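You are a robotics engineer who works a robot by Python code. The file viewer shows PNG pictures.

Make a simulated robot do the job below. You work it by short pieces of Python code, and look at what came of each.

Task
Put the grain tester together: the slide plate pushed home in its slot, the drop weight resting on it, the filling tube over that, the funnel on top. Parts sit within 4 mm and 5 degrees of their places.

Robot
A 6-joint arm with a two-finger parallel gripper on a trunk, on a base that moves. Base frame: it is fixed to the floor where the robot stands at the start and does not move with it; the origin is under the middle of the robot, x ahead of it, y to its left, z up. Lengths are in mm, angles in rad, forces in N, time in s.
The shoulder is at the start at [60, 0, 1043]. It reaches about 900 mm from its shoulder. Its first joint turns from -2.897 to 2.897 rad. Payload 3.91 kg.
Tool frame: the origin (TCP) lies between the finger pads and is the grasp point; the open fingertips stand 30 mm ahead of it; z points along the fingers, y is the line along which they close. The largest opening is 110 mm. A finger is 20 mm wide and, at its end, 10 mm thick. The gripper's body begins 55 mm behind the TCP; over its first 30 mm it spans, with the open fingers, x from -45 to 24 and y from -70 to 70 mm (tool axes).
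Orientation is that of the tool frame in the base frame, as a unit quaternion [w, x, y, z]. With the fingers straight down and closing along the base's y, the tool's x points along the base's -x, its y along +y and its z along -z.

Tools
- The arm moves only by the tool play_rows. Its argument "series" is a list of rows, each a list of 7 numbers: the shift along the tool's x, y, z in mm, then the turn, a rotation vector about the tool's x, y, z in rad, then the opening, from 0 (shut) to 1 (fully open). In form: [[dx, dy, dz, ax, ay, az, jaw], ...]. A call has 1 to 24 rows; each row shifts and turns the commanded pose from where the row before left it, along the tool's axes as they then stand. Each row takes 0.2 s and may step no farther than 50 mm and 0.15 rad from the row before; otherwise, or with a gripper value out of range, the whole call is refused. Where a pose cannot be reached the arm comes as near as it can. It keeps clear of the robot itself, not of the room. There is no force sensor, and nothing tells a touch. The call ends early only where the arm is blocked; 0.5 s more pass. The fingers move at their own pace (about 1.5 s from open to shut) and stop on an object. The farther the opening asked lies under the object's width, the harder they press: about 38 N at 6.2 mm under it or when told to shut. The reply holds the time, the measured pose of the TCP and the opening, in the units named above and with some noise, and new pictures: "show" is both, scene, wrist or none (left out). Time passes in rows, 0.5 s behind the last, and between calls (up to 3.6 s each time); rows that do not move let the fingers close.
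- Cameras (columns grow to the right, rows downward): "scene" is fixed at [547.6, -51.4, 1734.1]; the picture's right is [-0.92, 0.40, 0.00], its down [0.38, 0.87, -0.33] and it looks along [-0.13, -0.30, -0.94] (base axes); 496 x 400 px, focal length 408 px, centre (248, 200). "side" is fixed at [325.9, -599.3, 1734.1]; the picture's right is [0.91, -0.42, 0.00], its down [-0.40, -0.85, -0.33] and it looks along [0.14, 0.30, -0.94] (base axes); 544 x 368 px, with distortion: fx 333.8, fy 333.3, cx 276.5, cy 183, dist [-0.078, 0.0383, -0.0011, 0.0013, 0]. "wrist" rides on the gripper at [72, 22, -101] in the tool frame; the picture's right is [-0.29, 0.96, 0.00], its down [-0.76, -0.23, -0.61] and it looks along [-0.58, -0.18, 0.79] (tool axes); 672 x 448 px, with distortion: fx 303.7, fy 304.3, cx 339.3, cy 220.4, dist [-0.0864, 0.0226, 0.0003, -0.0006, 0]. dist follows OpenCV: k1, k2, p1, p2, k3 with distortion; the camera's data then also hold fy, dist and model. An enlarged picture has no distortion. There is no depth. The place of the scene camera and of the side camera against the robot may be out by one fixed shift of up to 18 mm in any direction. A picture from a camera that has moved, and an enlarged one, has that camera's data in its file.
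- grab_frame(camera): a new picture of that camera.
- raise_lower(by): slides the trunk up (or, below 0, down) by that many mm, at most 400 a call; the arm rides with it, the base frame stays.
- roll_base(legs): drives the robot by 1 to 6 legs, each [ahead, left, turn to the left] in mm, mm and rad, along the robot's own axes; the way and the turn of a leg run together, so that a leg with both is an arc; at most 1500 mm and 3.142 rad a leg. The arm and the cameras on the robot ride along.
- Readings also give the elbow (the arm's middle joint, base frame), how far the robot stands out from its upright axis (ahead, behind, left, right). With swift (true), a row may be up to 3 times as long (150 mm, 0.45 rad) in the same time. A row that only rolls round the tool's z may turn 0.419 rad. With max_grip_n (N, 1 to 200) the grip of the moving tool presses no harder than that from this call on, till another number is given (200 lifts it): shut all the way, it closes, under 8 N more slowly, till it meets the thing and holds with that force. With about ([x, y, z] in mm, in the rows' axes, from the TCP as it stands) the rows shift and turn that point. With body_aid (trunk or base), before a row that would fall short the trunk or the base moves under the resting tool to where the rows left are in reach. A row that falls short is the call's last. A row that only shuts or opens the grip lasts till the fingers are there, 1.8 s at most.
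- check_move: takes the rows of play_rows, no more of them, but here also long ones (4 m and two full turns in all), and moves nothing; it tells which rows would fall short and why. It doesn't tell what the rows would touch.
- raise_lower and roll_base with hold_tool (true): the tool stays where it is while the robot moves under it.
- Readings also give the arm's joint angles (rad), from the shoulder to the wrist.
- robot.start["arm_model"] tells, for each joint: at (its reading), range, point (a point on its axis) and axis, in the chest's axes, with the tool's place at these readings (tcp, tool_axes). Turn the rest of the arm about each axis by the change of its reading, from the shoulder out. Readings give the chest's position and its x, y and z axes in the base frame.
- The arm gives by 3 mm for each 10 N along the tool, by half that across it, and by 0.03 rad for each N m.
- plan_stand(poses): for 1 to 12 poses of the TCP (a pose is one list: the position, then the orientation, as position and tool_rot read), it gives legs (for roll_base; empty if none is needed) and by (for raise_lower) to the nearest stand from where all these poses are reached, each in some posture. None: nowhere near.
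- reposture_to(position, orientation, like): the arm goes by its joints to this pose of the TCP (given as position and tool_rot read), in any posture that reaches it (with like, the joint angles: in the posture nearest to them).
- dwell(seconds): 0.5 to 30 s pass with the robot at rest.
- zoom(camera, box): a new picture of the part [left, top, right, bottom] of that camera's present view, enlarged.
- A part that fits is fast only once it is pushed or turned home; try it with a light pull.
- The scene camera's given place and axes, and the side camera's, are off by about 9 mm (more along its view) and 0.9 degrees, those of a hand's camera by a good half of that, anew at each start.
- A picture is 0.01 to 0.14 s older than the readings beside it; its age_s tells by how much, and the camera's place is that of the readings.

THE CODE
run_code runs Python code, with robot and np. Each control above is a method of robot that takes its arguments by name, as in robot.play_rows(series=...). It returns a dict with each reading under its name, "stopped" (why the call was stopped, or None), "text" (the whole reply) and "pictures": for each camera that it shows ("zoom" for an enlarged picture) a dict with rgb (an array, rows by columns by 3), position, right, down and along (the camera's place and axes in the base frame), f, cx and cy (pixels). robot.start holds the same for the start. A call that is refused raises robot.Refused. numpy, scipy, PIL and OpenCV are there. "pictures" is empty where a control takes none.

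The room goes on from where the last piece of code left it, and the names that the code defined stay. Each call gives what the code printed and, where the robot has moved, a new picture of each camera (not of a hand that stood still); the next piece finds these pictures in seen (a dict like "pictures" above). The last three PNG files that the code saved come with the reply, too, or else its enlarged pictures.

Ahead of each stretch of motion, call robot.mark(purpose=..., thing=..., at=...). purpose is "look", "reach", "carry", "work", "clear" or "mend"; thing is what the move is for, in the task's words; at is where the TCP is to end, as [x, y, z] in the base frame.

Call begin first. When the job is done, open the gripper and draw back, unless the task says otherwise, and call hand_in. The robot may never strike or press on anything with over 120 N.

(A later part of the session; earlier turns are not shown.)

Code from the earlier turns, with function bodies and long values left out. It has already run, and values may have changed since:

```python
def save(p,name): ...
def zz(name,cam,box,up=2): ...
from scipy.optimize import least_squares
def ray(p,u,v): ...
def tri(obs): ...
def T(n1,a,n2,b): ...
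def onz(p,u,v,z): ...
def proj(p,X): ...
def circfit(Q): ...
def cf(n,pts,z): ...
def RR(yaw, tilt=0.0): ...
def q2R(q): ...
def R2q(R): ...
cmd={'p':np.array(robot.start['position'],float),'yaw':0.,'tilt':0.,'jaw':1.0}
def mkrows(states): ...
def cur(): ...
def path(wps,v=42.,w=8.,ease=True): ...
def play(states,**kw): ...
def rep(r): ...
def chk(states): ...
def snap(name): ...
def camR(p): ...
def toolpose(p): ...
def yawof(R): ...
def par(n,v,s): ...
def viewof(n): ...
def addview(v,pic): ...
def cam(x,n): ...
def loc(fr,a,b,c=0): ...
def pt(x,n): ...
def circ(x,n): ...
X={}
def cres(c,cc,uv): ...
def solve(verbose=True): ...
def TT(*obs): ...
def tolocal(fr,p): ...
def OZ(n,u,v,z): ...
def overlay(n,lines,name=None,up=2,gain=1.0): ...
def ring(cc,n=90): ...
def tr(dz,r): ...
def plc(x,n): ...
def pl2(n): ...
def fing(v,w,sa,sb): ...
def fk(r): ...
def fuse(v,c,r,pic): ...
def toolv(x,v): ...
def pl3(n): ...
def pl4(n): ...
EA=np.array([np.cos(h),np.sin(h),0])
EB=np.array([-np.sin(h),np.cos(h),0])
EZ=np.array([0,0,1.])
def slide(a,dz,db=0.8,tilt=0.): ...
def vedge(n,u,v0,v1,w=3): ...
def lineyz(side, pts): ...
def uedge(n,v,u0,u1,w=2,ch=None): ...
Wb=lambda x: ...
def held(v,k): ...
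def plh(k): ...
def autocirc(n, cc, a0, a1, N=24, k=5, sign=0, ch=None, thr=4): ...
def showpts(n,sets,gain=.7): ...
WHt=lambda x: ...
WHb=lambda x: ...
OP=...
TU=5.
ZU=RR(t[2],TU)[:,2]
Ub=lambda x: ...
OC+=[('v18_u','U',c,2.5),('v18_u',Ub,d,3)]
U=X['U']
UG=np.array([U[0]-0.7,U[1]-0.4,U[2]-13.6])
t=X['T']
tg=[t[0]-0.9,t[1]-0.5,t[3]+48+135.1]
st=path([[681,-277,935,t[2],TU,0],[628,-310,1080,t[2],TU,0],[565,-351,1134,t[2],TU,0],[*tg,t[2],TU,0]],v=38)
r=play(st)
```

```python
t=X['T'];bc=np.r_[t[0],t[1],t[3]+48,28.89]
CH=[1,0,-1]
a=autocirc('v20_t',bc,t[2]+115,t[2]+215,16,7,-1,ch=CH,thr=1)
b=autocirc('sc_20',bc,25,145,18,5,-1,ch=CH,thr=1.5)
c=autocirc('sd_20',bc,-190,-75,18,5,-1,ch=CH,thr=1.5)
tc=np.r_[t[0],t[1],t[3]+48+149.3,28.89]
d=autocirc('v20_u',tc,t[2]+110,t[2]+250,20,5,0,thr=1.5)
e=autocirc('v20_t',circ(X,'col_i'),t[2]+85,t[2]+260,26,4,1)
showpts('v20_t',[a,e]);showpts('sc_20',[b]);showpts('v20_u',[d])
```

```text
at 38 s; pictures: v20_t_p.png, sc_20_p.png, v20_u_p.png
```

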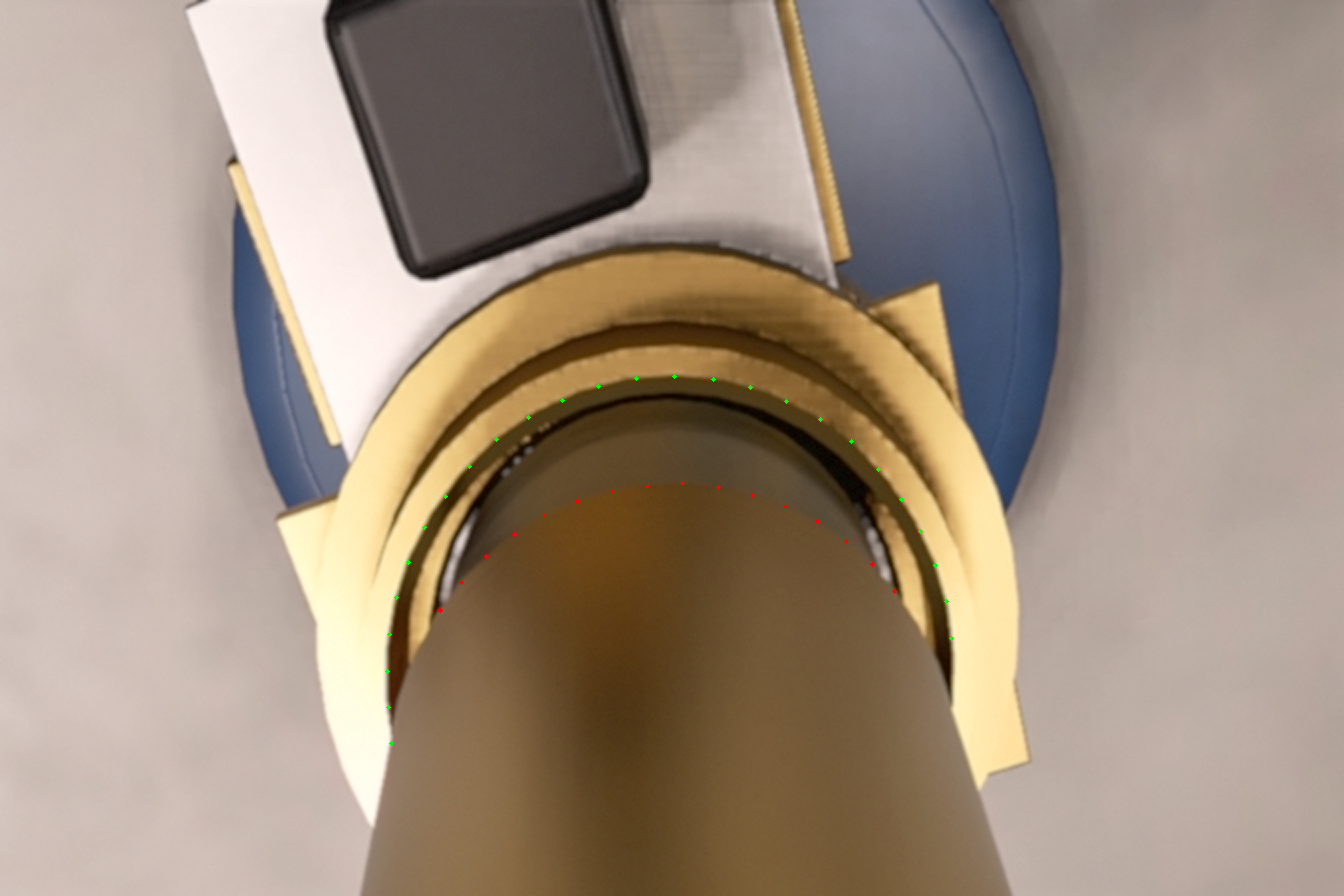

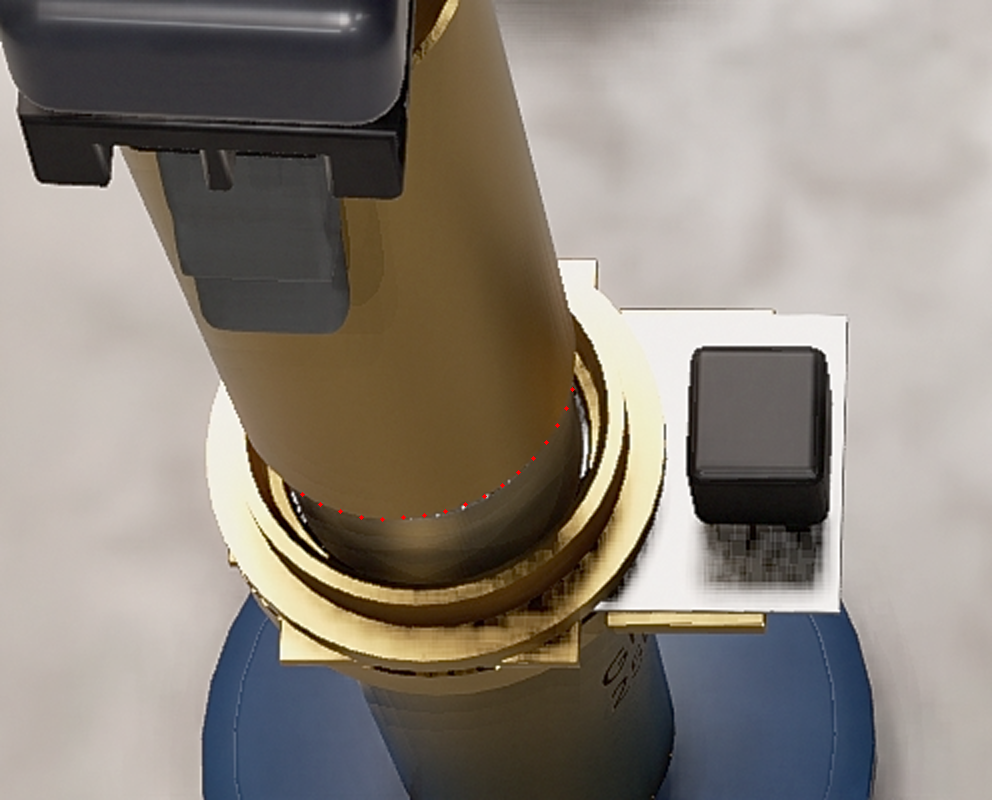

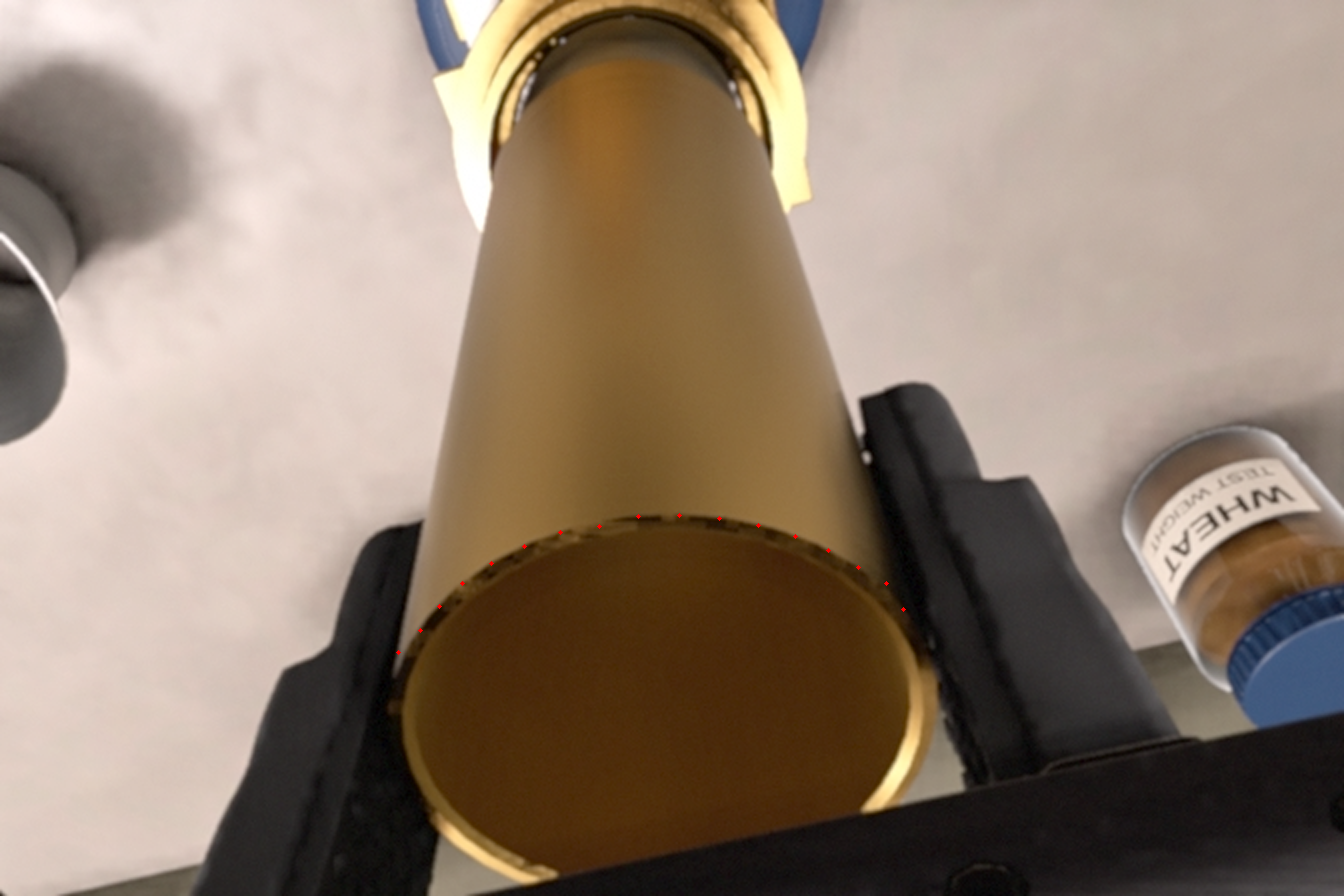

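```python
par('UB',bc[:3],10);par('UT',tc[:2],10)
UBc=lambda x:np.r_[x['UB'],x['U'][3]];UTc=lambda x:np.r_[x['UT'],x['UB'][2]+x['U'][2]-x['TZ'][0]-x['Uc'][0],x['U'][3]]
OC+=[('v20_t',UBc,a,2.5),('sc_20',UBc,b,2),('sd_20',UBc,c,2),('v20_u',UTc,d[2:]+[(895,800),(440,829),(490,865)],2.5),('v20_t','col_i',e,2.5)]
OP+=[('v20_t',plh('b2'),(186,8),2.5),('v20_t','c1',(276,520),2.5),('v20_t','c2',(939,285),2.5),('v20_t','c4',(1030,762),2.5),('v20_t','ledge1',(227,167),2.5)]
solve(False);t=X['T']
print('bottom',tolocal(t,X['UB']),'top',tolocal(t,UTc(X)[:3]),'weight',tolocal(t,X['WP']))
tp,tR=toolv(X,'v20');print('tcp-cmd',tp-cmd['p']);ul=tR.T@(X['UB']-tp)
print([cres(cam(X,n),UBc(X),u).std().round(2) for n,u in(('v20_t',a),('sc_20',b),('sd_20',c))])
```

```text
cost 105.68103036606301 905
bottom [ 0.74 -0.5  48.02] top [  1.13  -0.84 196.98] weight [ 0.34 -0.26 41.08]
tcp-cmd [ 1.4  -0.39 -0.35]
[np.float64(0.57), np.float64(0.76), np.float64(0.47)]
at 38 s; pictures: none, as the robot has not moved
```

```python
p=cmd['p']-EA*0.55+EB*0.4
r=play([np.r_[p[:2],p[2]-k,t[2],TU,0] for k in(3,7,11,15)])
zz('v21_t','wrist',[265,0,415,110]);fuse('v21',cur(),r,'v21_t')
zz('sc_21','scene',[160,150,243,217]);zz('sd_21','side',[268,150,359,211])
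bc=np.r_[t[0],t[1],t[3]+33,28.89]
S=[('v21_t',autocirc('v21_t',bc,t[2]+115,t[2]+215,16,7,-1,ch=CH,thr=1)),('sc_21',autocirc('sc_21',bc,35,135,18,4,-1,ch=CH,thr=1.5)),('sd_21',autocirc('sd_21',bc,-180,-85,18,4,-1,ch=CH,thr=1.5))]
def fitc(S,c0):
    s=least_squares(lambda q:np.concatenate([cres(cam(X,n),np.r_[q,c0[3]],u) for n,u in S]),c0[:3],loss='soft_l1');return s.x,s.fun.std().round(2)
q,e=fitc(S,bc);print(tolocal(t,q),e);q,e=fitc(S[1:],bc);print(tolocal(t,q),e)
```

```text
t 39.5 pos [517.2, -382.7, 1102.2] cmd [ 514.5  -382.32 1101.99] err [ 2.7  -0.38  0.21] rot err(deg,base) [ 0.06  0.18 -0.03] grip 57.9 trunk [-483.0, 107.0] q [0.705, 0.799, 0.0, 0.717, 0.023, 1.541, -0.279] base [2.1, 1.6, 0.002]
v21_t (448, 672, 3) 1139.1 332.5 866.1
v21 fused-cmd [ 1.61 -0.43 -0.19] [-0.02  0.1  -0.03]
sc_21 (400, 496, 3) 2435.0 525.6 298.5
sd_21 (371, 544, 3) 1988.1 50.5 200.2
[ 0.5   0.09 32.02] 0.97
[ 0.51  0.19 32.02] 0.32
at 40 s; pictures: scene, wrist, side, v21_t.png, sc_21.png, sd_21.png
```

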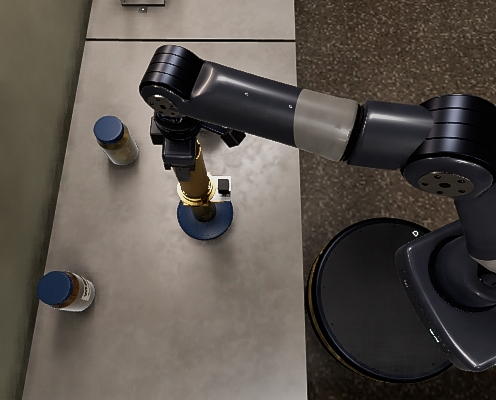

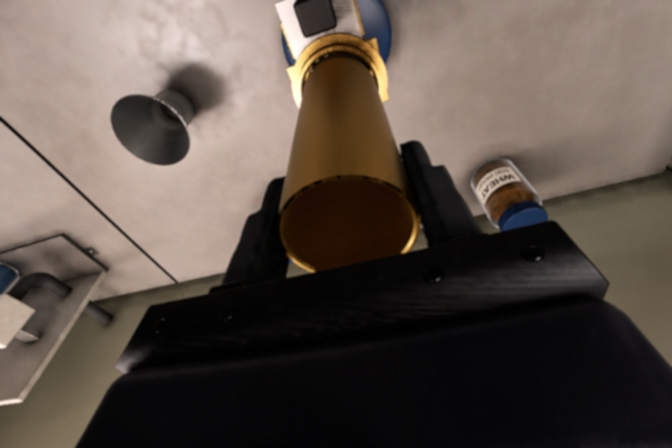

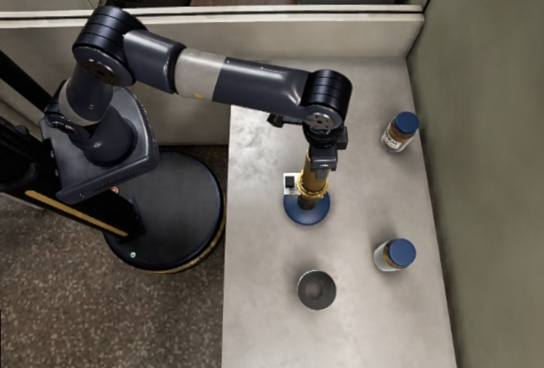

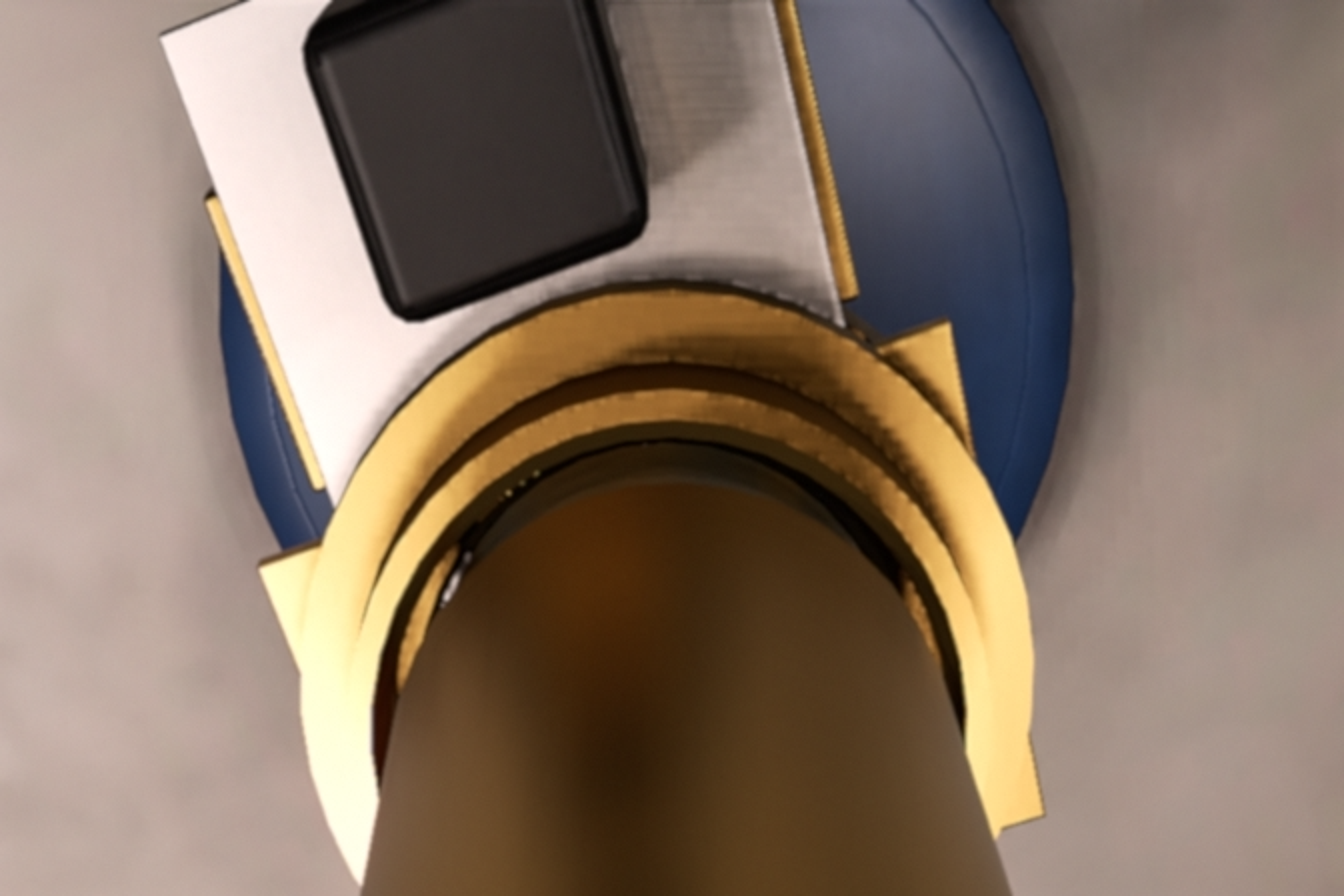

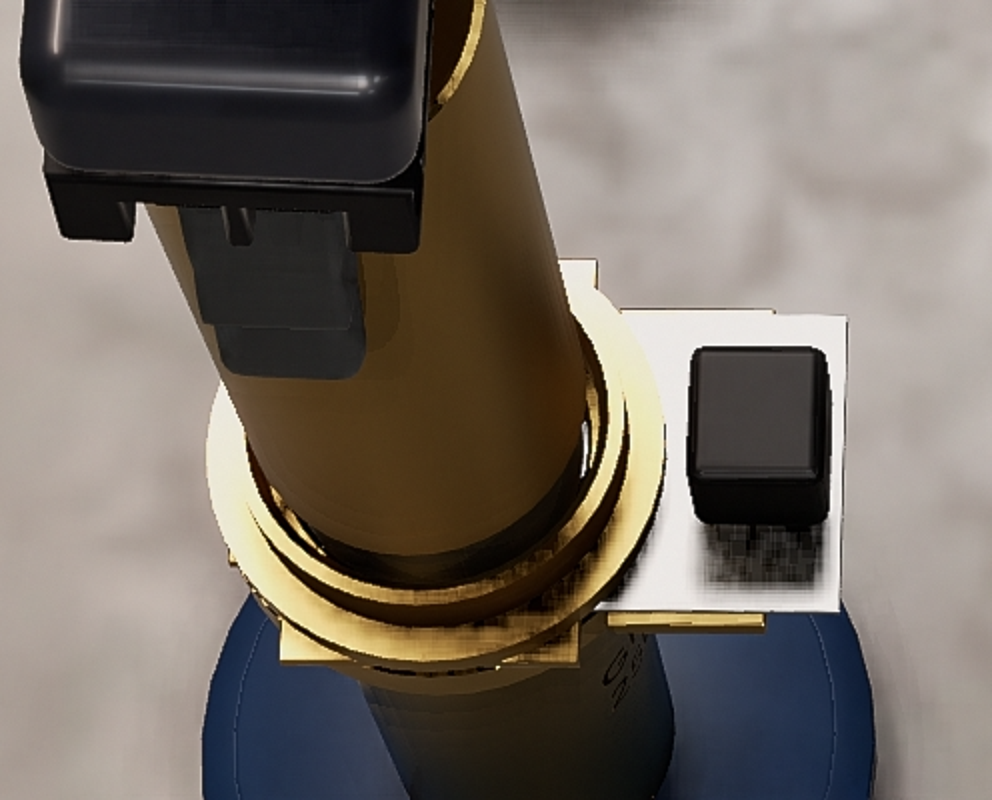

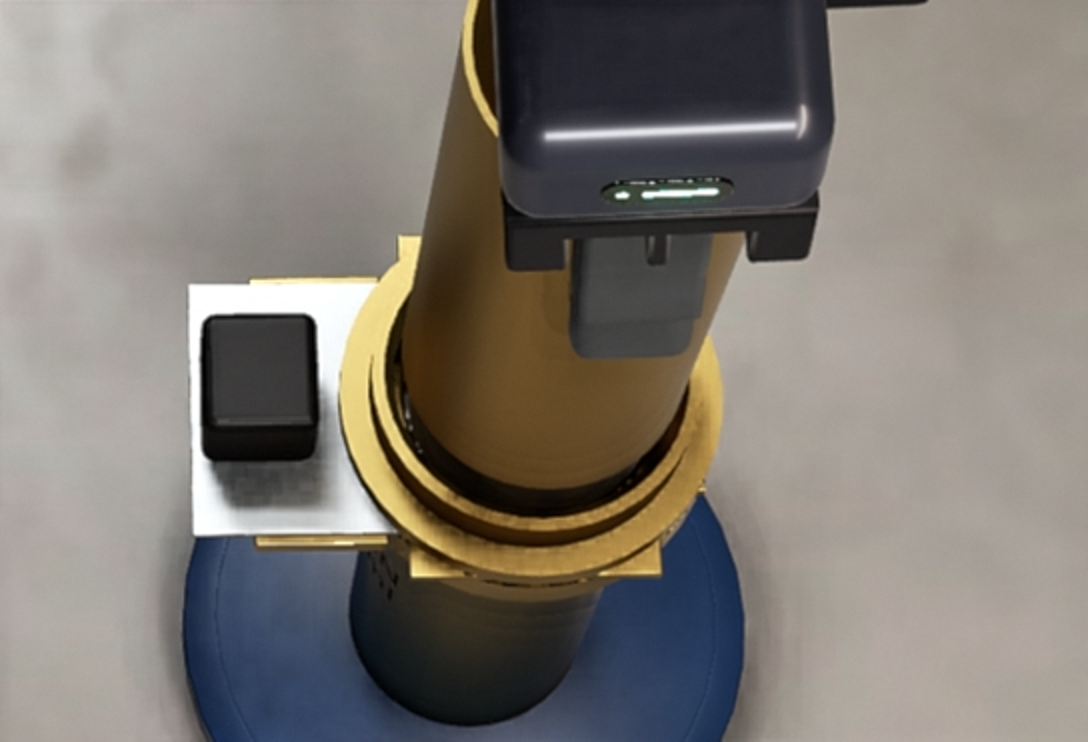

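```python
p=cmd['p']-EA*0.4-EB*0.1
r=play([np.r_[p[:2],p[2]-k,t[2],TU,0] for k in(4,9,13,17,21,24.2)])
zz('v22_t','wrist',[265,0,415,110]);fuse('v22',cur(),r,'v22_t')
zz('v22_u','wrist',[245,45,455,275])
zz('sc_22','scene',[160,135,243,217])
tp,tR=toolv(X,'v22');print('bottom by readings',tolocal(t,tp+tR@ul))
```

```text
t 41.0 pos [515.6, -382.3, 1078.8] cmd [ 514.1  -382.24 1077.79] err [ 1.5  -0.06  1.01] rot err(deg,base) [ 0.06  0.18 -0.03] grip 57.9 trunk [-483.0, 107.0] q [0.705, 0.803, 0.0, 0.78, 0.024, 1.475, -0.281] base [2.1, 1.6, 0.002]
v22_t (448, 672, 3) 1139.1 332.5 866.1
v22 fused-cmd [1.21 0.11 0.13] [ 0.03  0.08 -0.01]
v22_u (448, 672, 3) 572.6 314.2 343.6
sc_22 (400, 496, 3) 1989.6 474.8 317.1
bottom by readings [-0.78  0.15  9.31]
at 41 s; pictures: scene, wrist, side, v22_t.png, v22_u.png, sc_22.png
```

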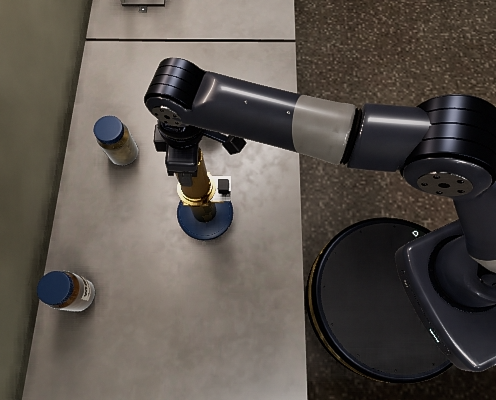

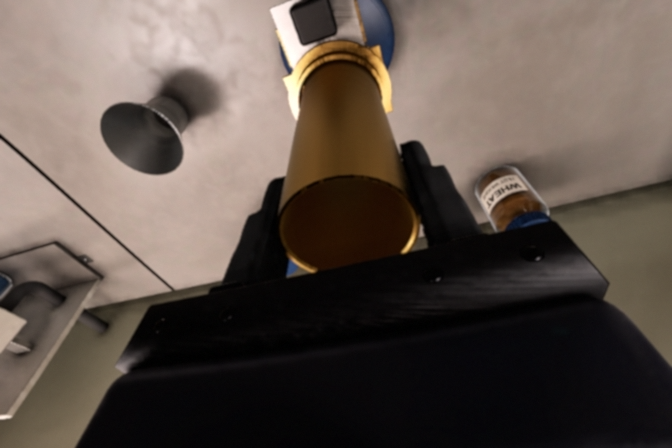

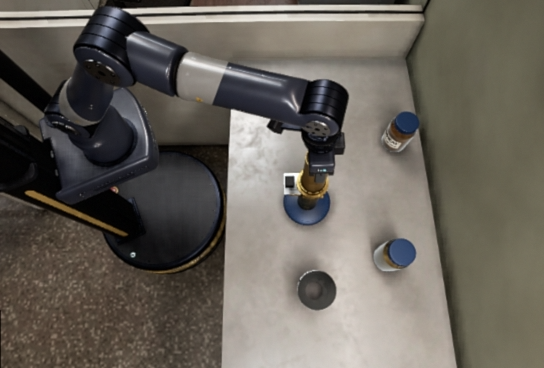

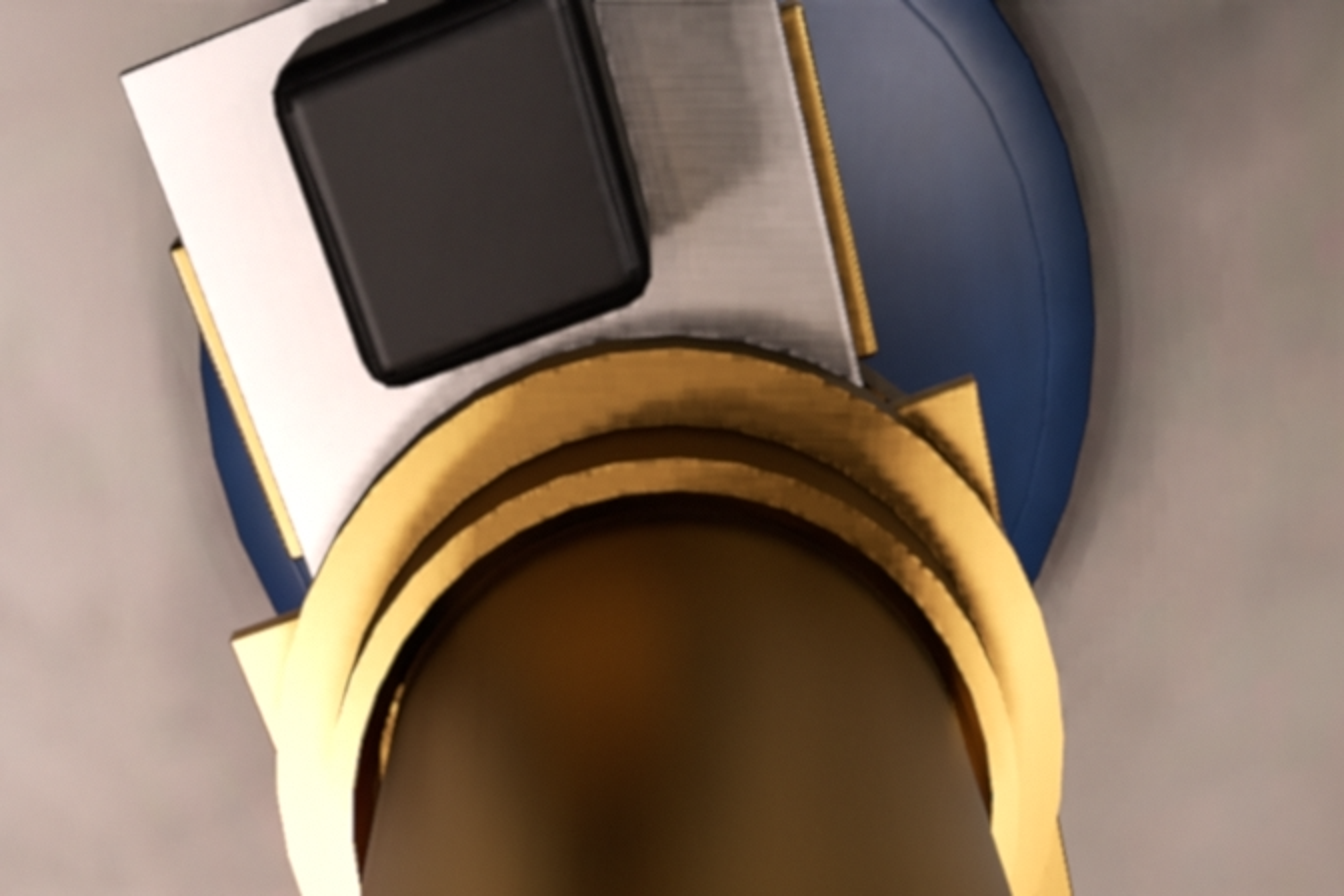

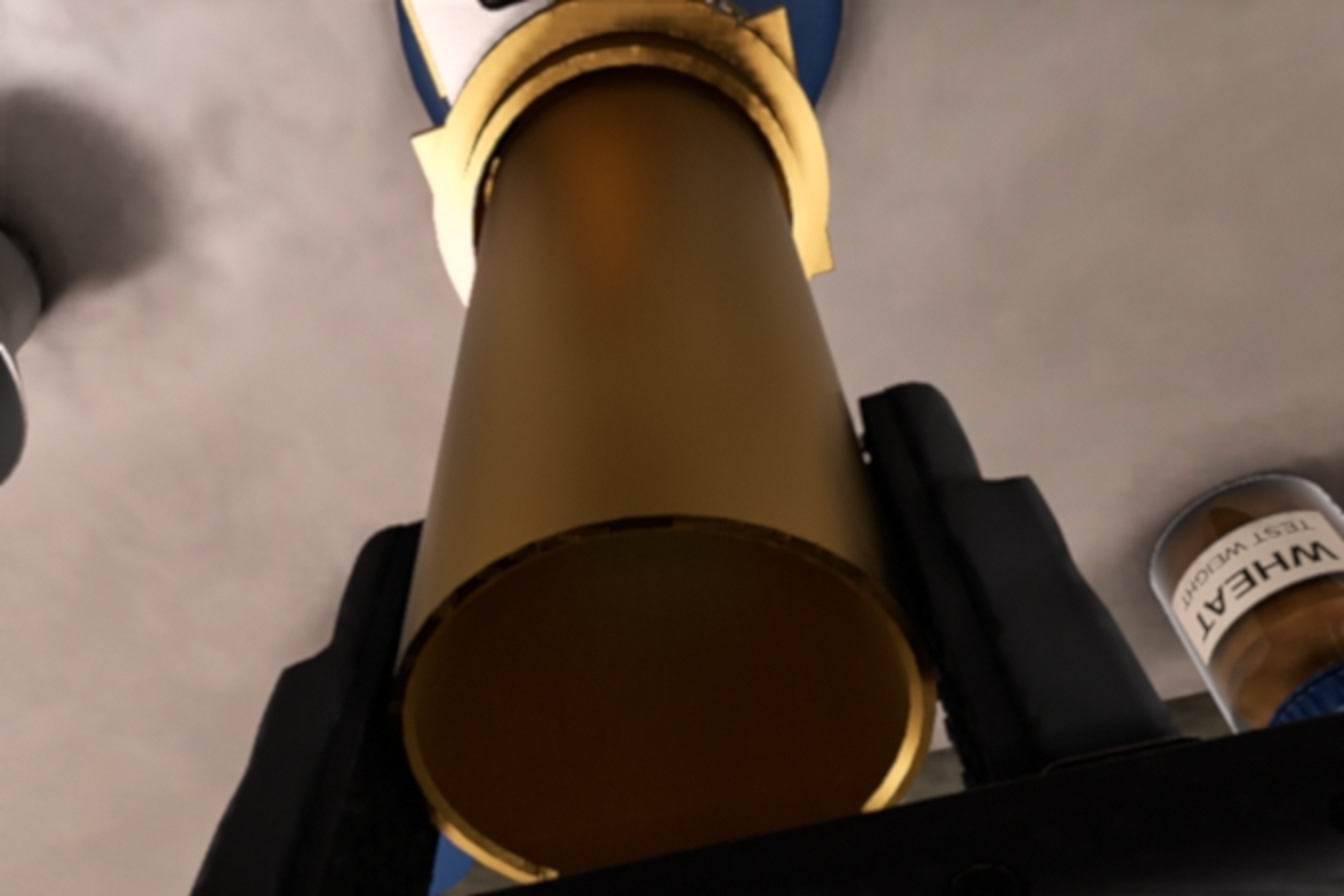

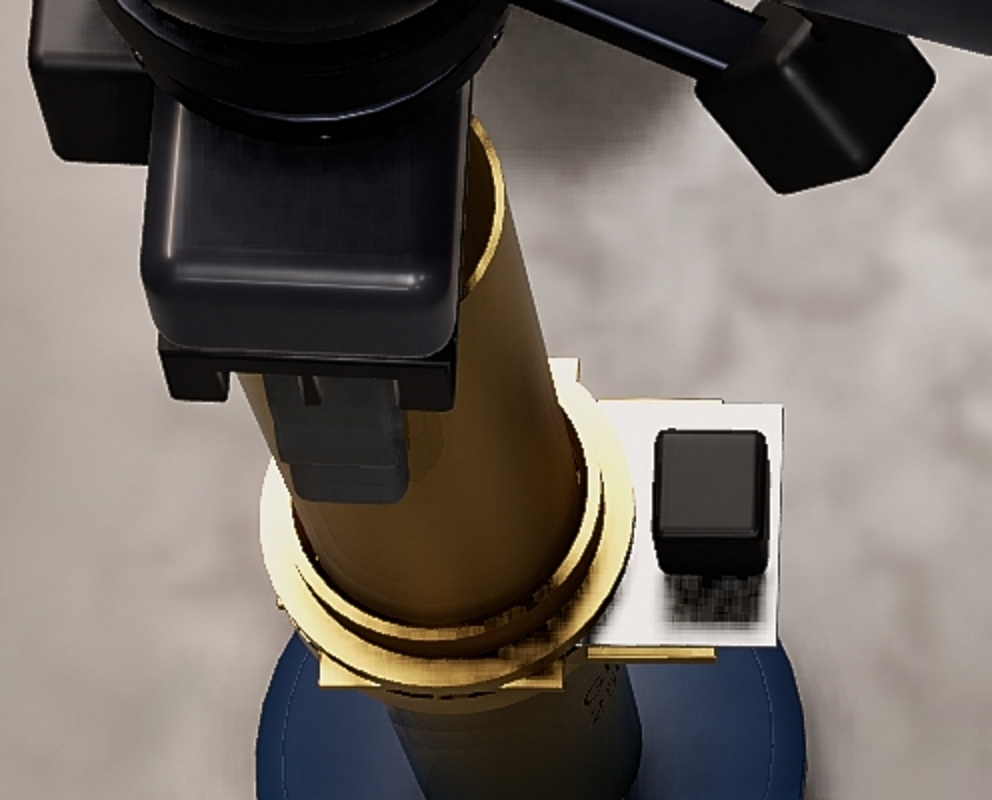

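```python
par('FS',[28.9,11,25.3],5)
Fsh=lambda x:np.r_[x['F'][:2],x['TZ'][0]+x['FS'][1],x['FS'][0]];Fb=lambda x:np.r_[x['F'][:2],x['TZ'][0]+0.5,x['FS'][2]]
OC+=[('v7_f',Fsh,[(700,155),(770,144),(860,165),(950,220),(995,285)],4),('v9_f',Fsh,[(760,153),(800,149),(900,178),(990,248),(1022,310)],4),('sc_fun',Fsh,[(400,522),(450,592),(530,616),(620,578),(653,500)],3),
('v15_f',Fsh,[(790,167),(880,185),(980,252),(1040,360)],4),('v7_f',Fb,[(730,133),(790,121),(880,133),(960,182),(993,240)],5),('sc_fun',Fb,[(525,625)],3)]
solve(False);print(X['F'],X['FS'],X['TZ']);t=X['T'];F=X['F']
YF,TF=-57.,14.;ZF=RR(YF,TF)[:,2]
FG=np.array([F[0]-0.8,F[1]+0.1,F[2]+0.4])-ZF*6
def hand_pts(s):
    R=RR(s[3],s[4]);w=s[5]*55;P=[]
    for sy in(-1,1):
        for x in(-10,0,10):
            for z in(30,15,0,-20,-40,-55):
                for y in(w,w+(10 if z>10 else 16)):P.append([x,sy*y,z])
    for y in np.linspace(-70,70,11):
        for z in(-55,-85,-115):
            for x in(-28,0,28):P.append([x,y,z])
    for y in(-20,0,20):P+=[[-45,y,-55],[-45,y,-90]]
    P+=[[76+a,21+b,-108+c] for a in(-20,25) for b in(-20,20) for c in(-25,10)]
    return s[:3]+np.array(P)@R.T
def clear(st,cyls):
    S=[cur()]+list(st);o=[]
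    for a,b in zip(S[:-1],S[1:]):
        m=1e9
        for u in(.25,.5,.75,1):
            P=hand_pts(a+(b-a)*u)
            for cx,cy,r,zt in cyls:
                dr=np.hypot(P[:,0]-cx,P[:,1]-cy)-r;dz=P[:,2]-zt
                m=min(m,np.where((dr>0)&(dz>0),np.hypot(dr,dz),np.maximum(dr,dz)).min())
        o.append(round(float(m)))
    return o
p=cmd['p'].copy();s1=np.r_[p,t[2],TU,0.76];sv=cur();cmd['jaw']=0.76
st=path([[*(p-EA*52+EZ*16),t[2],TU+1,.9],[*loc(t,-62,-85,135),-35,9,1],[*(FG-ZF*120),-54,TF,1],[*(FG-ZF*48),YF,TF,1]],v=40)
kb=loc(t,-57,0)
print(clear(st,[(t[0],t[1],29,1092),(t[0],t[1],46,955),(kb[0],kb[1],33,960),(F[0],F[1],50,844)]))
cmd['jaw']=sv[5]
for s in st:print(s)
chk([s1]+st+[np.r_[FG,YF,TF,1],np.r_[FG+[0,10,60],YF,TF,1],np.r_[450,-500,1160,-48,TF,1],np.r_[515,-382,1195,-42,TF,1],np.r_[515,-382,1170,-42,TF,1],np.r_[490,-360,1220,-42,TF,1]])
```

```text
cost 107.50839941449985 945
[ 419.25 -618.12  844.11   49.81] [28.9  11.79 25.21] [759.52]
[13, 17, 23, 12, 12, 26, 54, 80, 102, 77, 40, 22]
[ 499.9  -371.93 1084.49  -24.37    5.2     0.8 ]
[ 465.88 -360.85 1093.78  -24.37    6.03    0.9 ]
[ 441.55 -386.56 1085.81  -28.2     7.36    0.97]
[ 428.23 -419.81 1074.49  -33.02    8.5     1.  ]
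[ 419.82 -453.67 1060.54  -37.48    9.7     1.  ]
[ 413.7  -487.65 1045.64  -41.48   10.91    1.  ]
[ 408.8  -521.08 1029.15  -45.26   12.05    1.  ]
[ 404.94 -553.02 1009.73  -48.87   13.08    1.  ]
[ 402.36 -581.06  984.97  -52.29   13.84    1.  ]
[ 402.7  -597.83  951.69  -54.97   14.      1.  ]
[ 408.   -605.64  915.35  -56.49   14.      1.  ]
[ 411.33 -607.07  896.9   -57.     14.      1.  ]
every row is in reach
at 41 s; pictures: scene, wrist, side
```

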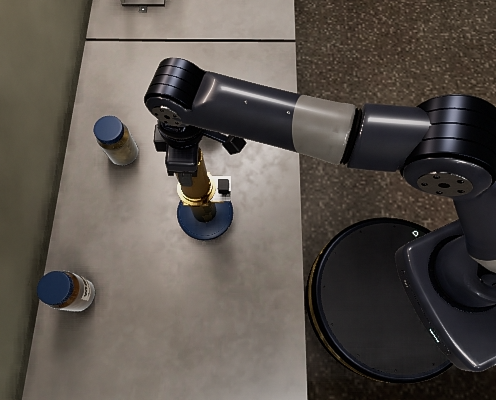

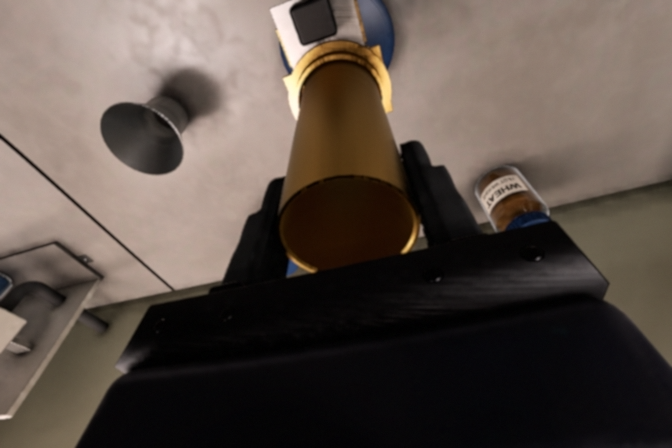

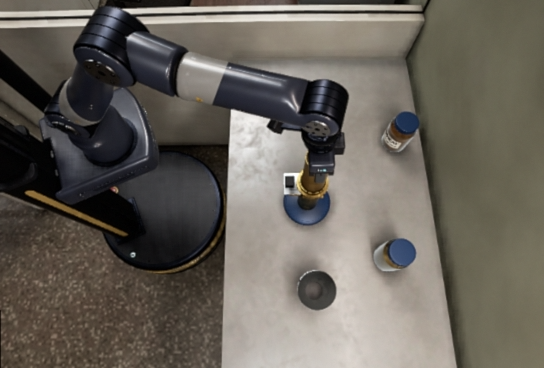

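```python
cmd['jaw']=0.76
st=path([[*(p-EA*56+EZ*24),t[2],TU+1,.9],[*loc(t,-74,-85,148),-35,9,1],[*(FG-ZF*120),-54,TF,1],[*(FG-ZF*48),YF,TF,1]],v=40)
cl=clear(st,[(t[0],t[1],29,1092),(t[0],t[1],46,955),(kb[0],kb[1],33,960),(F[0],F[1],50,844)]);print(cl)
cmd['jaw']=0.
assert min(cl)>=12
robot.mark(purpose='clear',thing='filling tube',at=[float(a) for a in st[1][:3]])
play([s1])
robot.mark(purpose='reach',thing='funnel',at=[float(a) for a in FG])
r=play(st)
zz('v23_f','wrist',[220,45,480,275]);fuse('v23',cur(),r,'v23_f')
zz('sc_23','scene',[150,125,250,215]);zz('sd_23','side',[275,135,366,211])
```

```text
[12, 16, 31, 24, 23, 31, 55, 80, 102, 79, 41, 22]
t 41.7 pos [517.0, -381.3, 1078.2] cmd [ 514.1  -382.24 1077.79] err [2.9  0.94 0.41] rot err(deg,base) [ 0.06  0.18 -0.03] grip 84.0 trunk [-483.0, 107.0] q [0.707, 0.805, 0.0, 0.778, 0.024, 1.475, -0.281] base [2.1, 1.6, 0.002]
t 44.6 pos [412.6, -608.3, 896.7] cmd [ 411.33 -607.07  896.9 ] err [ 1.27 -1.23 -0.2 ] rot err(deg,base) [ 0.12 -0.06 -0.04] grip 109.3 trunk [-483.0, 107.0] q [1.047, 1.213, 0.0, 0.572, 0.016, 1.112, -0.056] base [2.1, 1.6, 0.002]
v23_f (448, 672, 3) 569.5 314.0 343.6
v23 fused-cmd [ 1.23 -0.42 -0.37] [ 0.12 -0.06 -0.06]
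sc_23 (400, 496, 3) 1812.7 461.3 333.3
sd_23 (371, 544, 3) 1618.8 57.4 234.1
at 45 s; pictures: scene, wrist, side, v23_f.png, sc_23.png, sd_23.png
```

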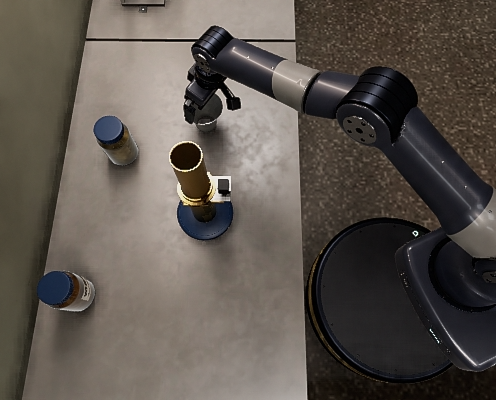

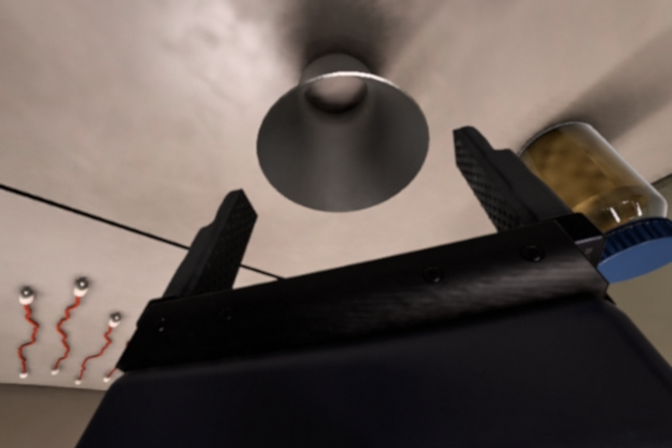

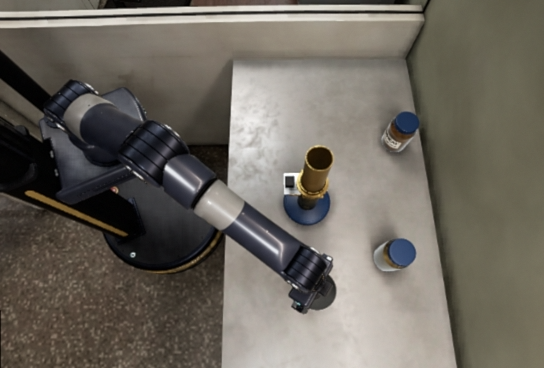

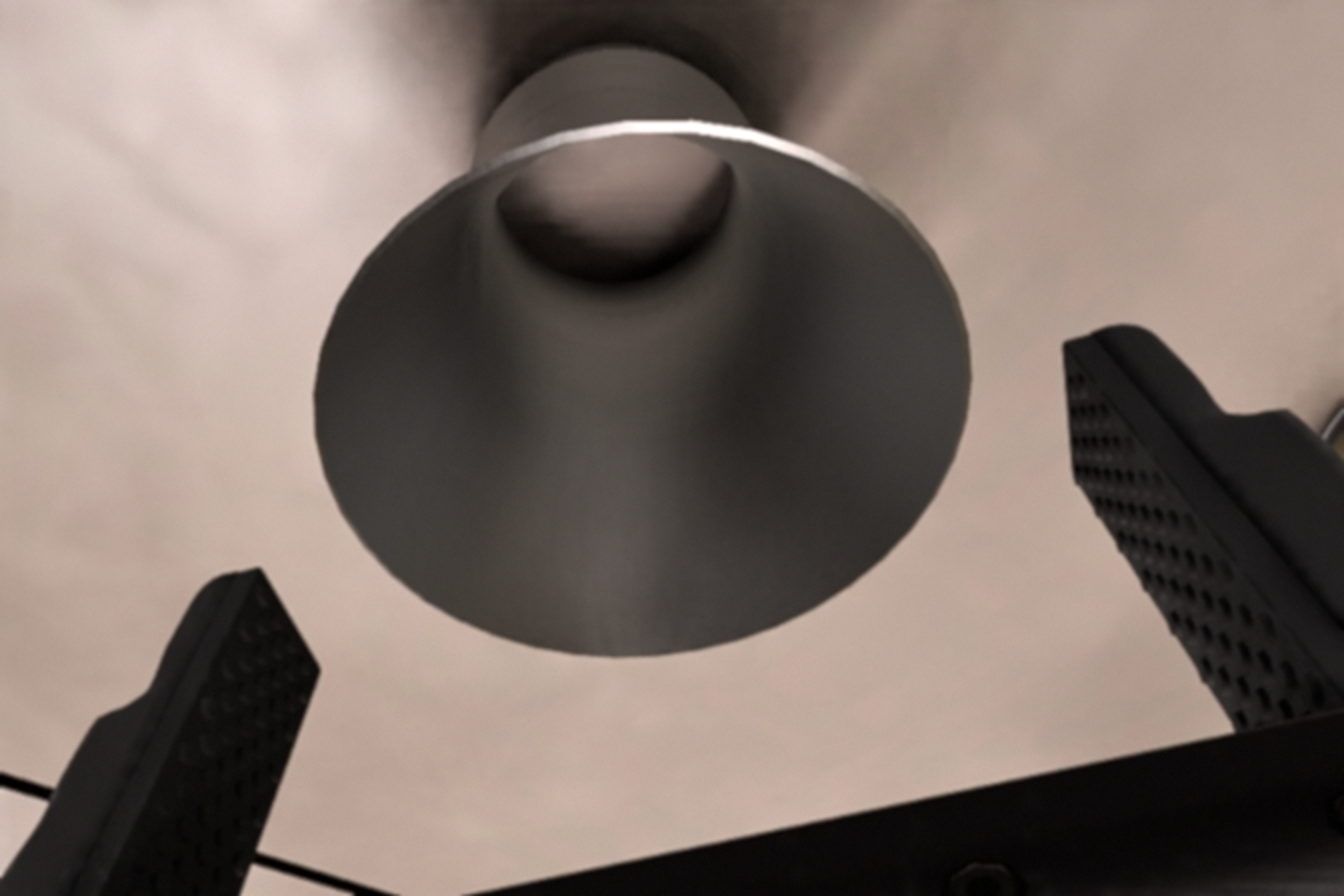

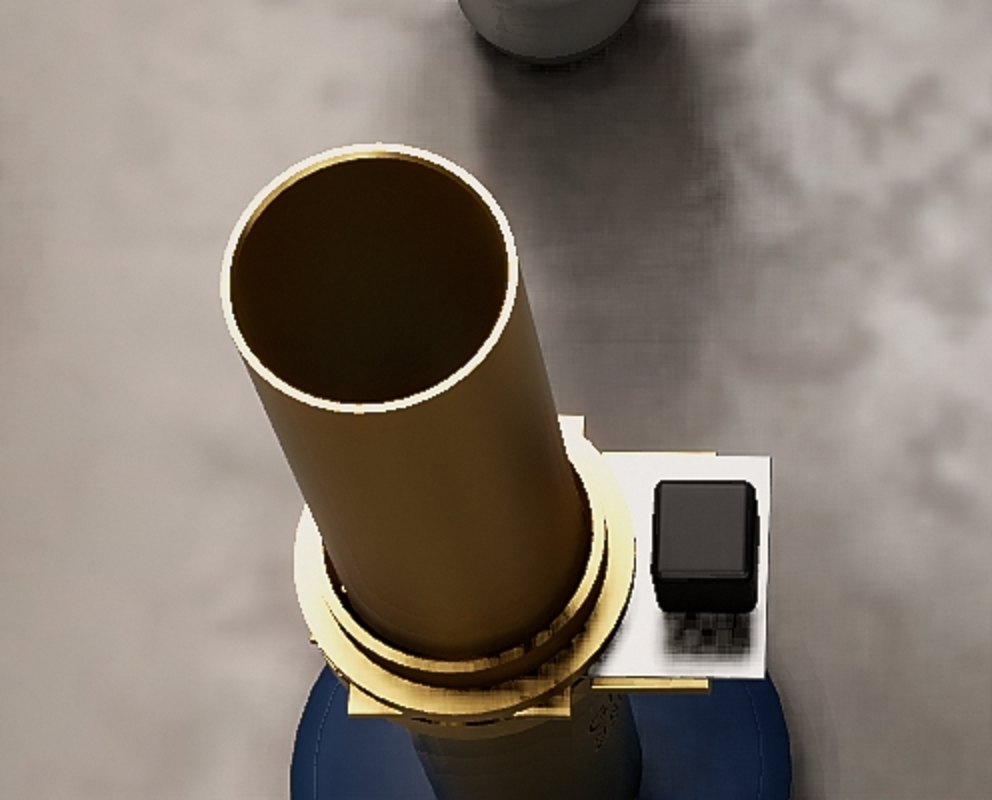

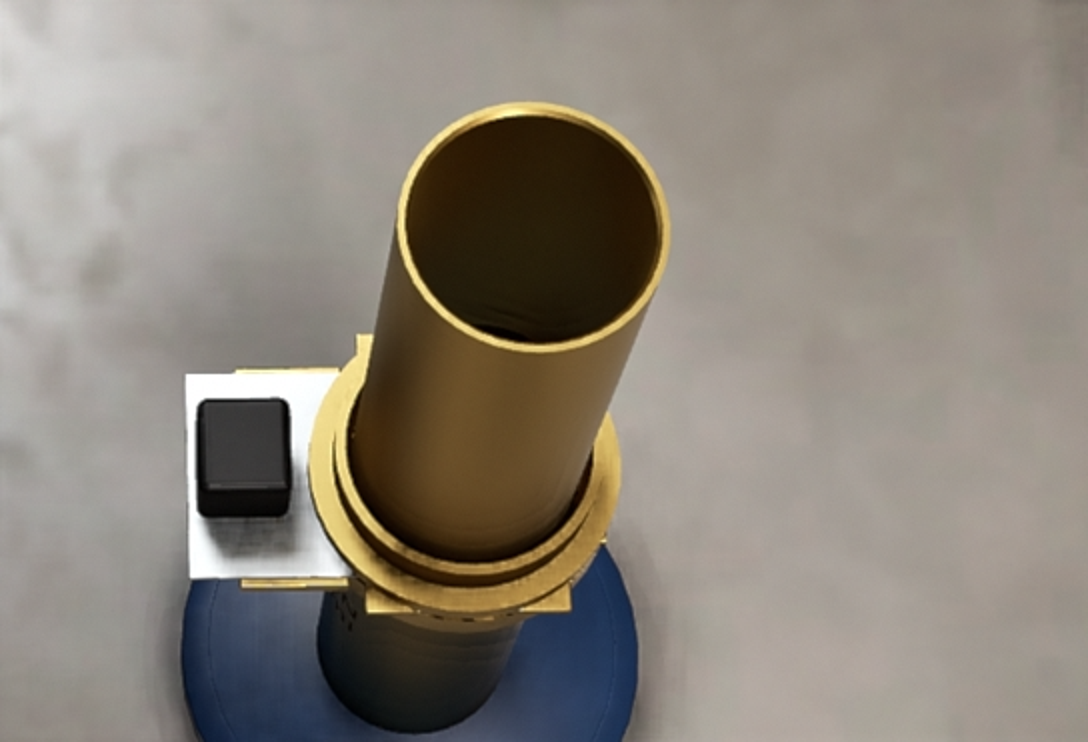

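```python
tc=np.r_[t[0],t[1],t[3]+8.8+149.3,28.89]
a=autocirc('sc_23',tc,0,350,30,4,-1);b=autocirc('sd_23',tc,0,350,30,4,-1,ch=CH)
c=autocirc('v23_f',X['F'],YF-95,YF+95,24,7,1);d=autocirc('v23_f',X['F'],YF+150,YF+195,7,5,-1)
e=autocirc('v23_f',Fsh(X),YF+115,YF+200,12,6,-1,thr=1.5)
print('funnel now',circfit([OZ('v23_f',u,v,X['F'][2]) for u,v in c+d]),X['F'])
par('UP',tc[:3],10);UPc=lambda x:np.r_[x['UP'],x['U'][3]]
OC+=[('sc_23',UPc,a,2),('sd_23',UPc,b,2),('v23_f','F',c+d,2.5),('v23_f',Fsh,e,2.5)]
solve(False);t=X['T'];print('tube top',tolocal(t,X['UP']),X['UP'],'F',X['F'],X['FS'])
tp,tR=toolv(X,'v23');print('tcp-cmd',tp-cmd['p'],'rim in tool',tR.T@(X['F'][:3]-tp))
showpts('v23_f',[c,d,e])
```

```text
funnel now (array([ 418.73, -618.8 ]), np.float64(49.808331844428544)) [ 419.25 -618.12  844.11   49.81]
cost 110.31208568804897 1055
tube top [  0.09   0.16 158.48] [ 515.78 -382.29 1092.38] F [ 418.97 -618.46  844.02   49.86] [28.92 11.59 25.37]
tcp-cmd [ 1.46 -0.13 -0.44] rim in tool [ 0.19 -1.04 53.98]
at 45 s; pictures: v23_f_p.png
```

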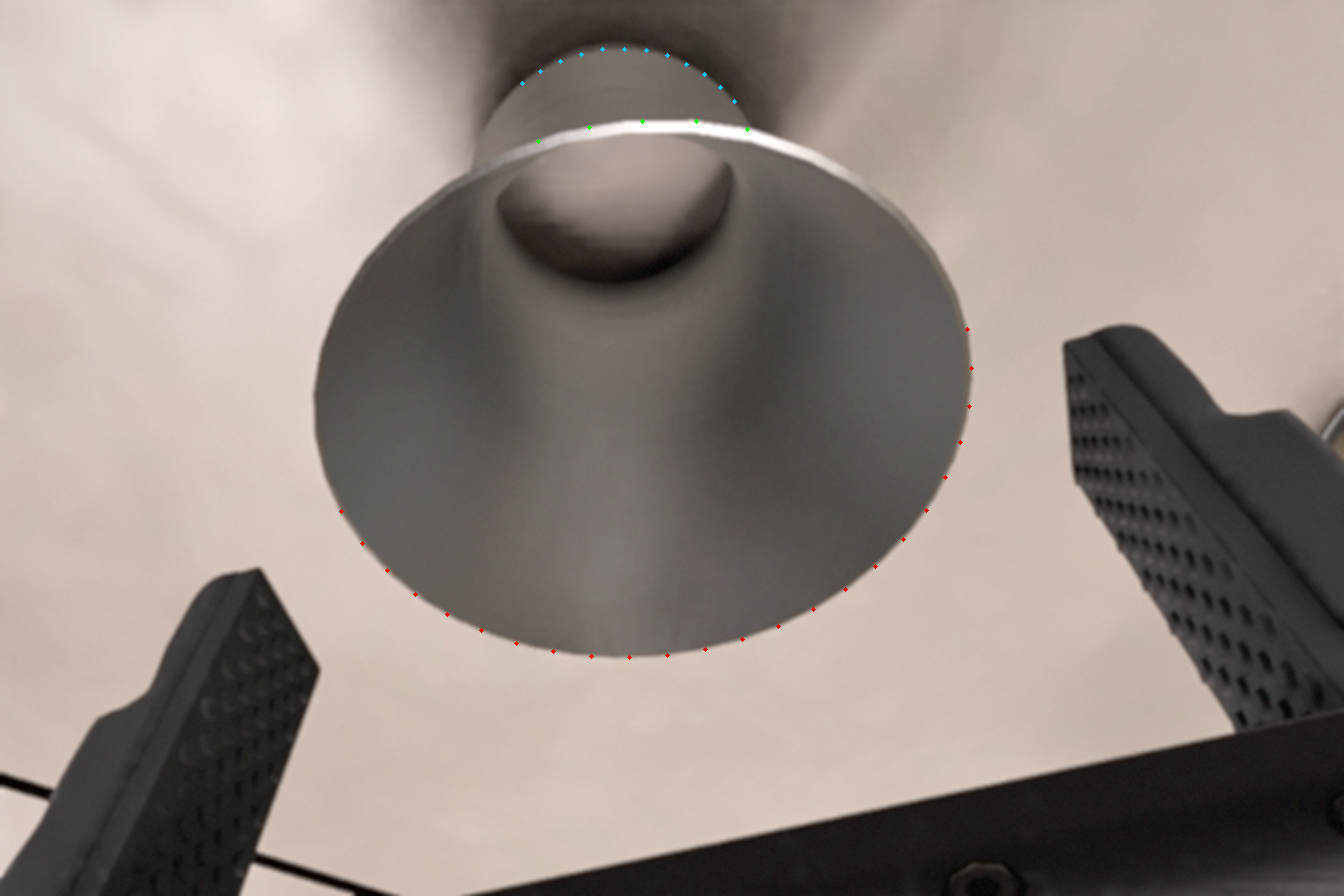

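```python
F=X['F'];FG=np.array([F[0]-1.3,F[1]+0.15,F[2]+0.45])-ZF*6
robot.mark(purpose='reach',thing='funnel',at=[float(a) for a in (F[:3]-ZF*6)])
r=play([np.r_[FG-ZF*k,YF,TF,j] for k,j in[(36,1),(20,1),(6,1),(0,1),(0,0)]])
zz('v24_f','wrist',[205,55,495,285]);fuse('v24',cur(),r,'v24_f')
```

```text
t 46.6 pos [418.3, -616.8, 850.9] cmd [ 416.88 -617.09  850.3 ] err [1.42 0.29 0.6 ] rot err(deg,base) [ 0.03  0.25 -0.08] grip 98.8 trunk [-483.0, 107.0] q [1.047, 1.318, 0.0, 0.506, 0.01, 1.073, -0.056] base [2.1, 1.6, 0.002]
v24_f (448, 672, 3) 568.9 313.9 324.0
v24 fused-cmd [ 0.82  0.02 -0.04] [-0.09  0.22 -0.01]
at 47 s; pictures: scene, wrist, side, v24_f.png
```

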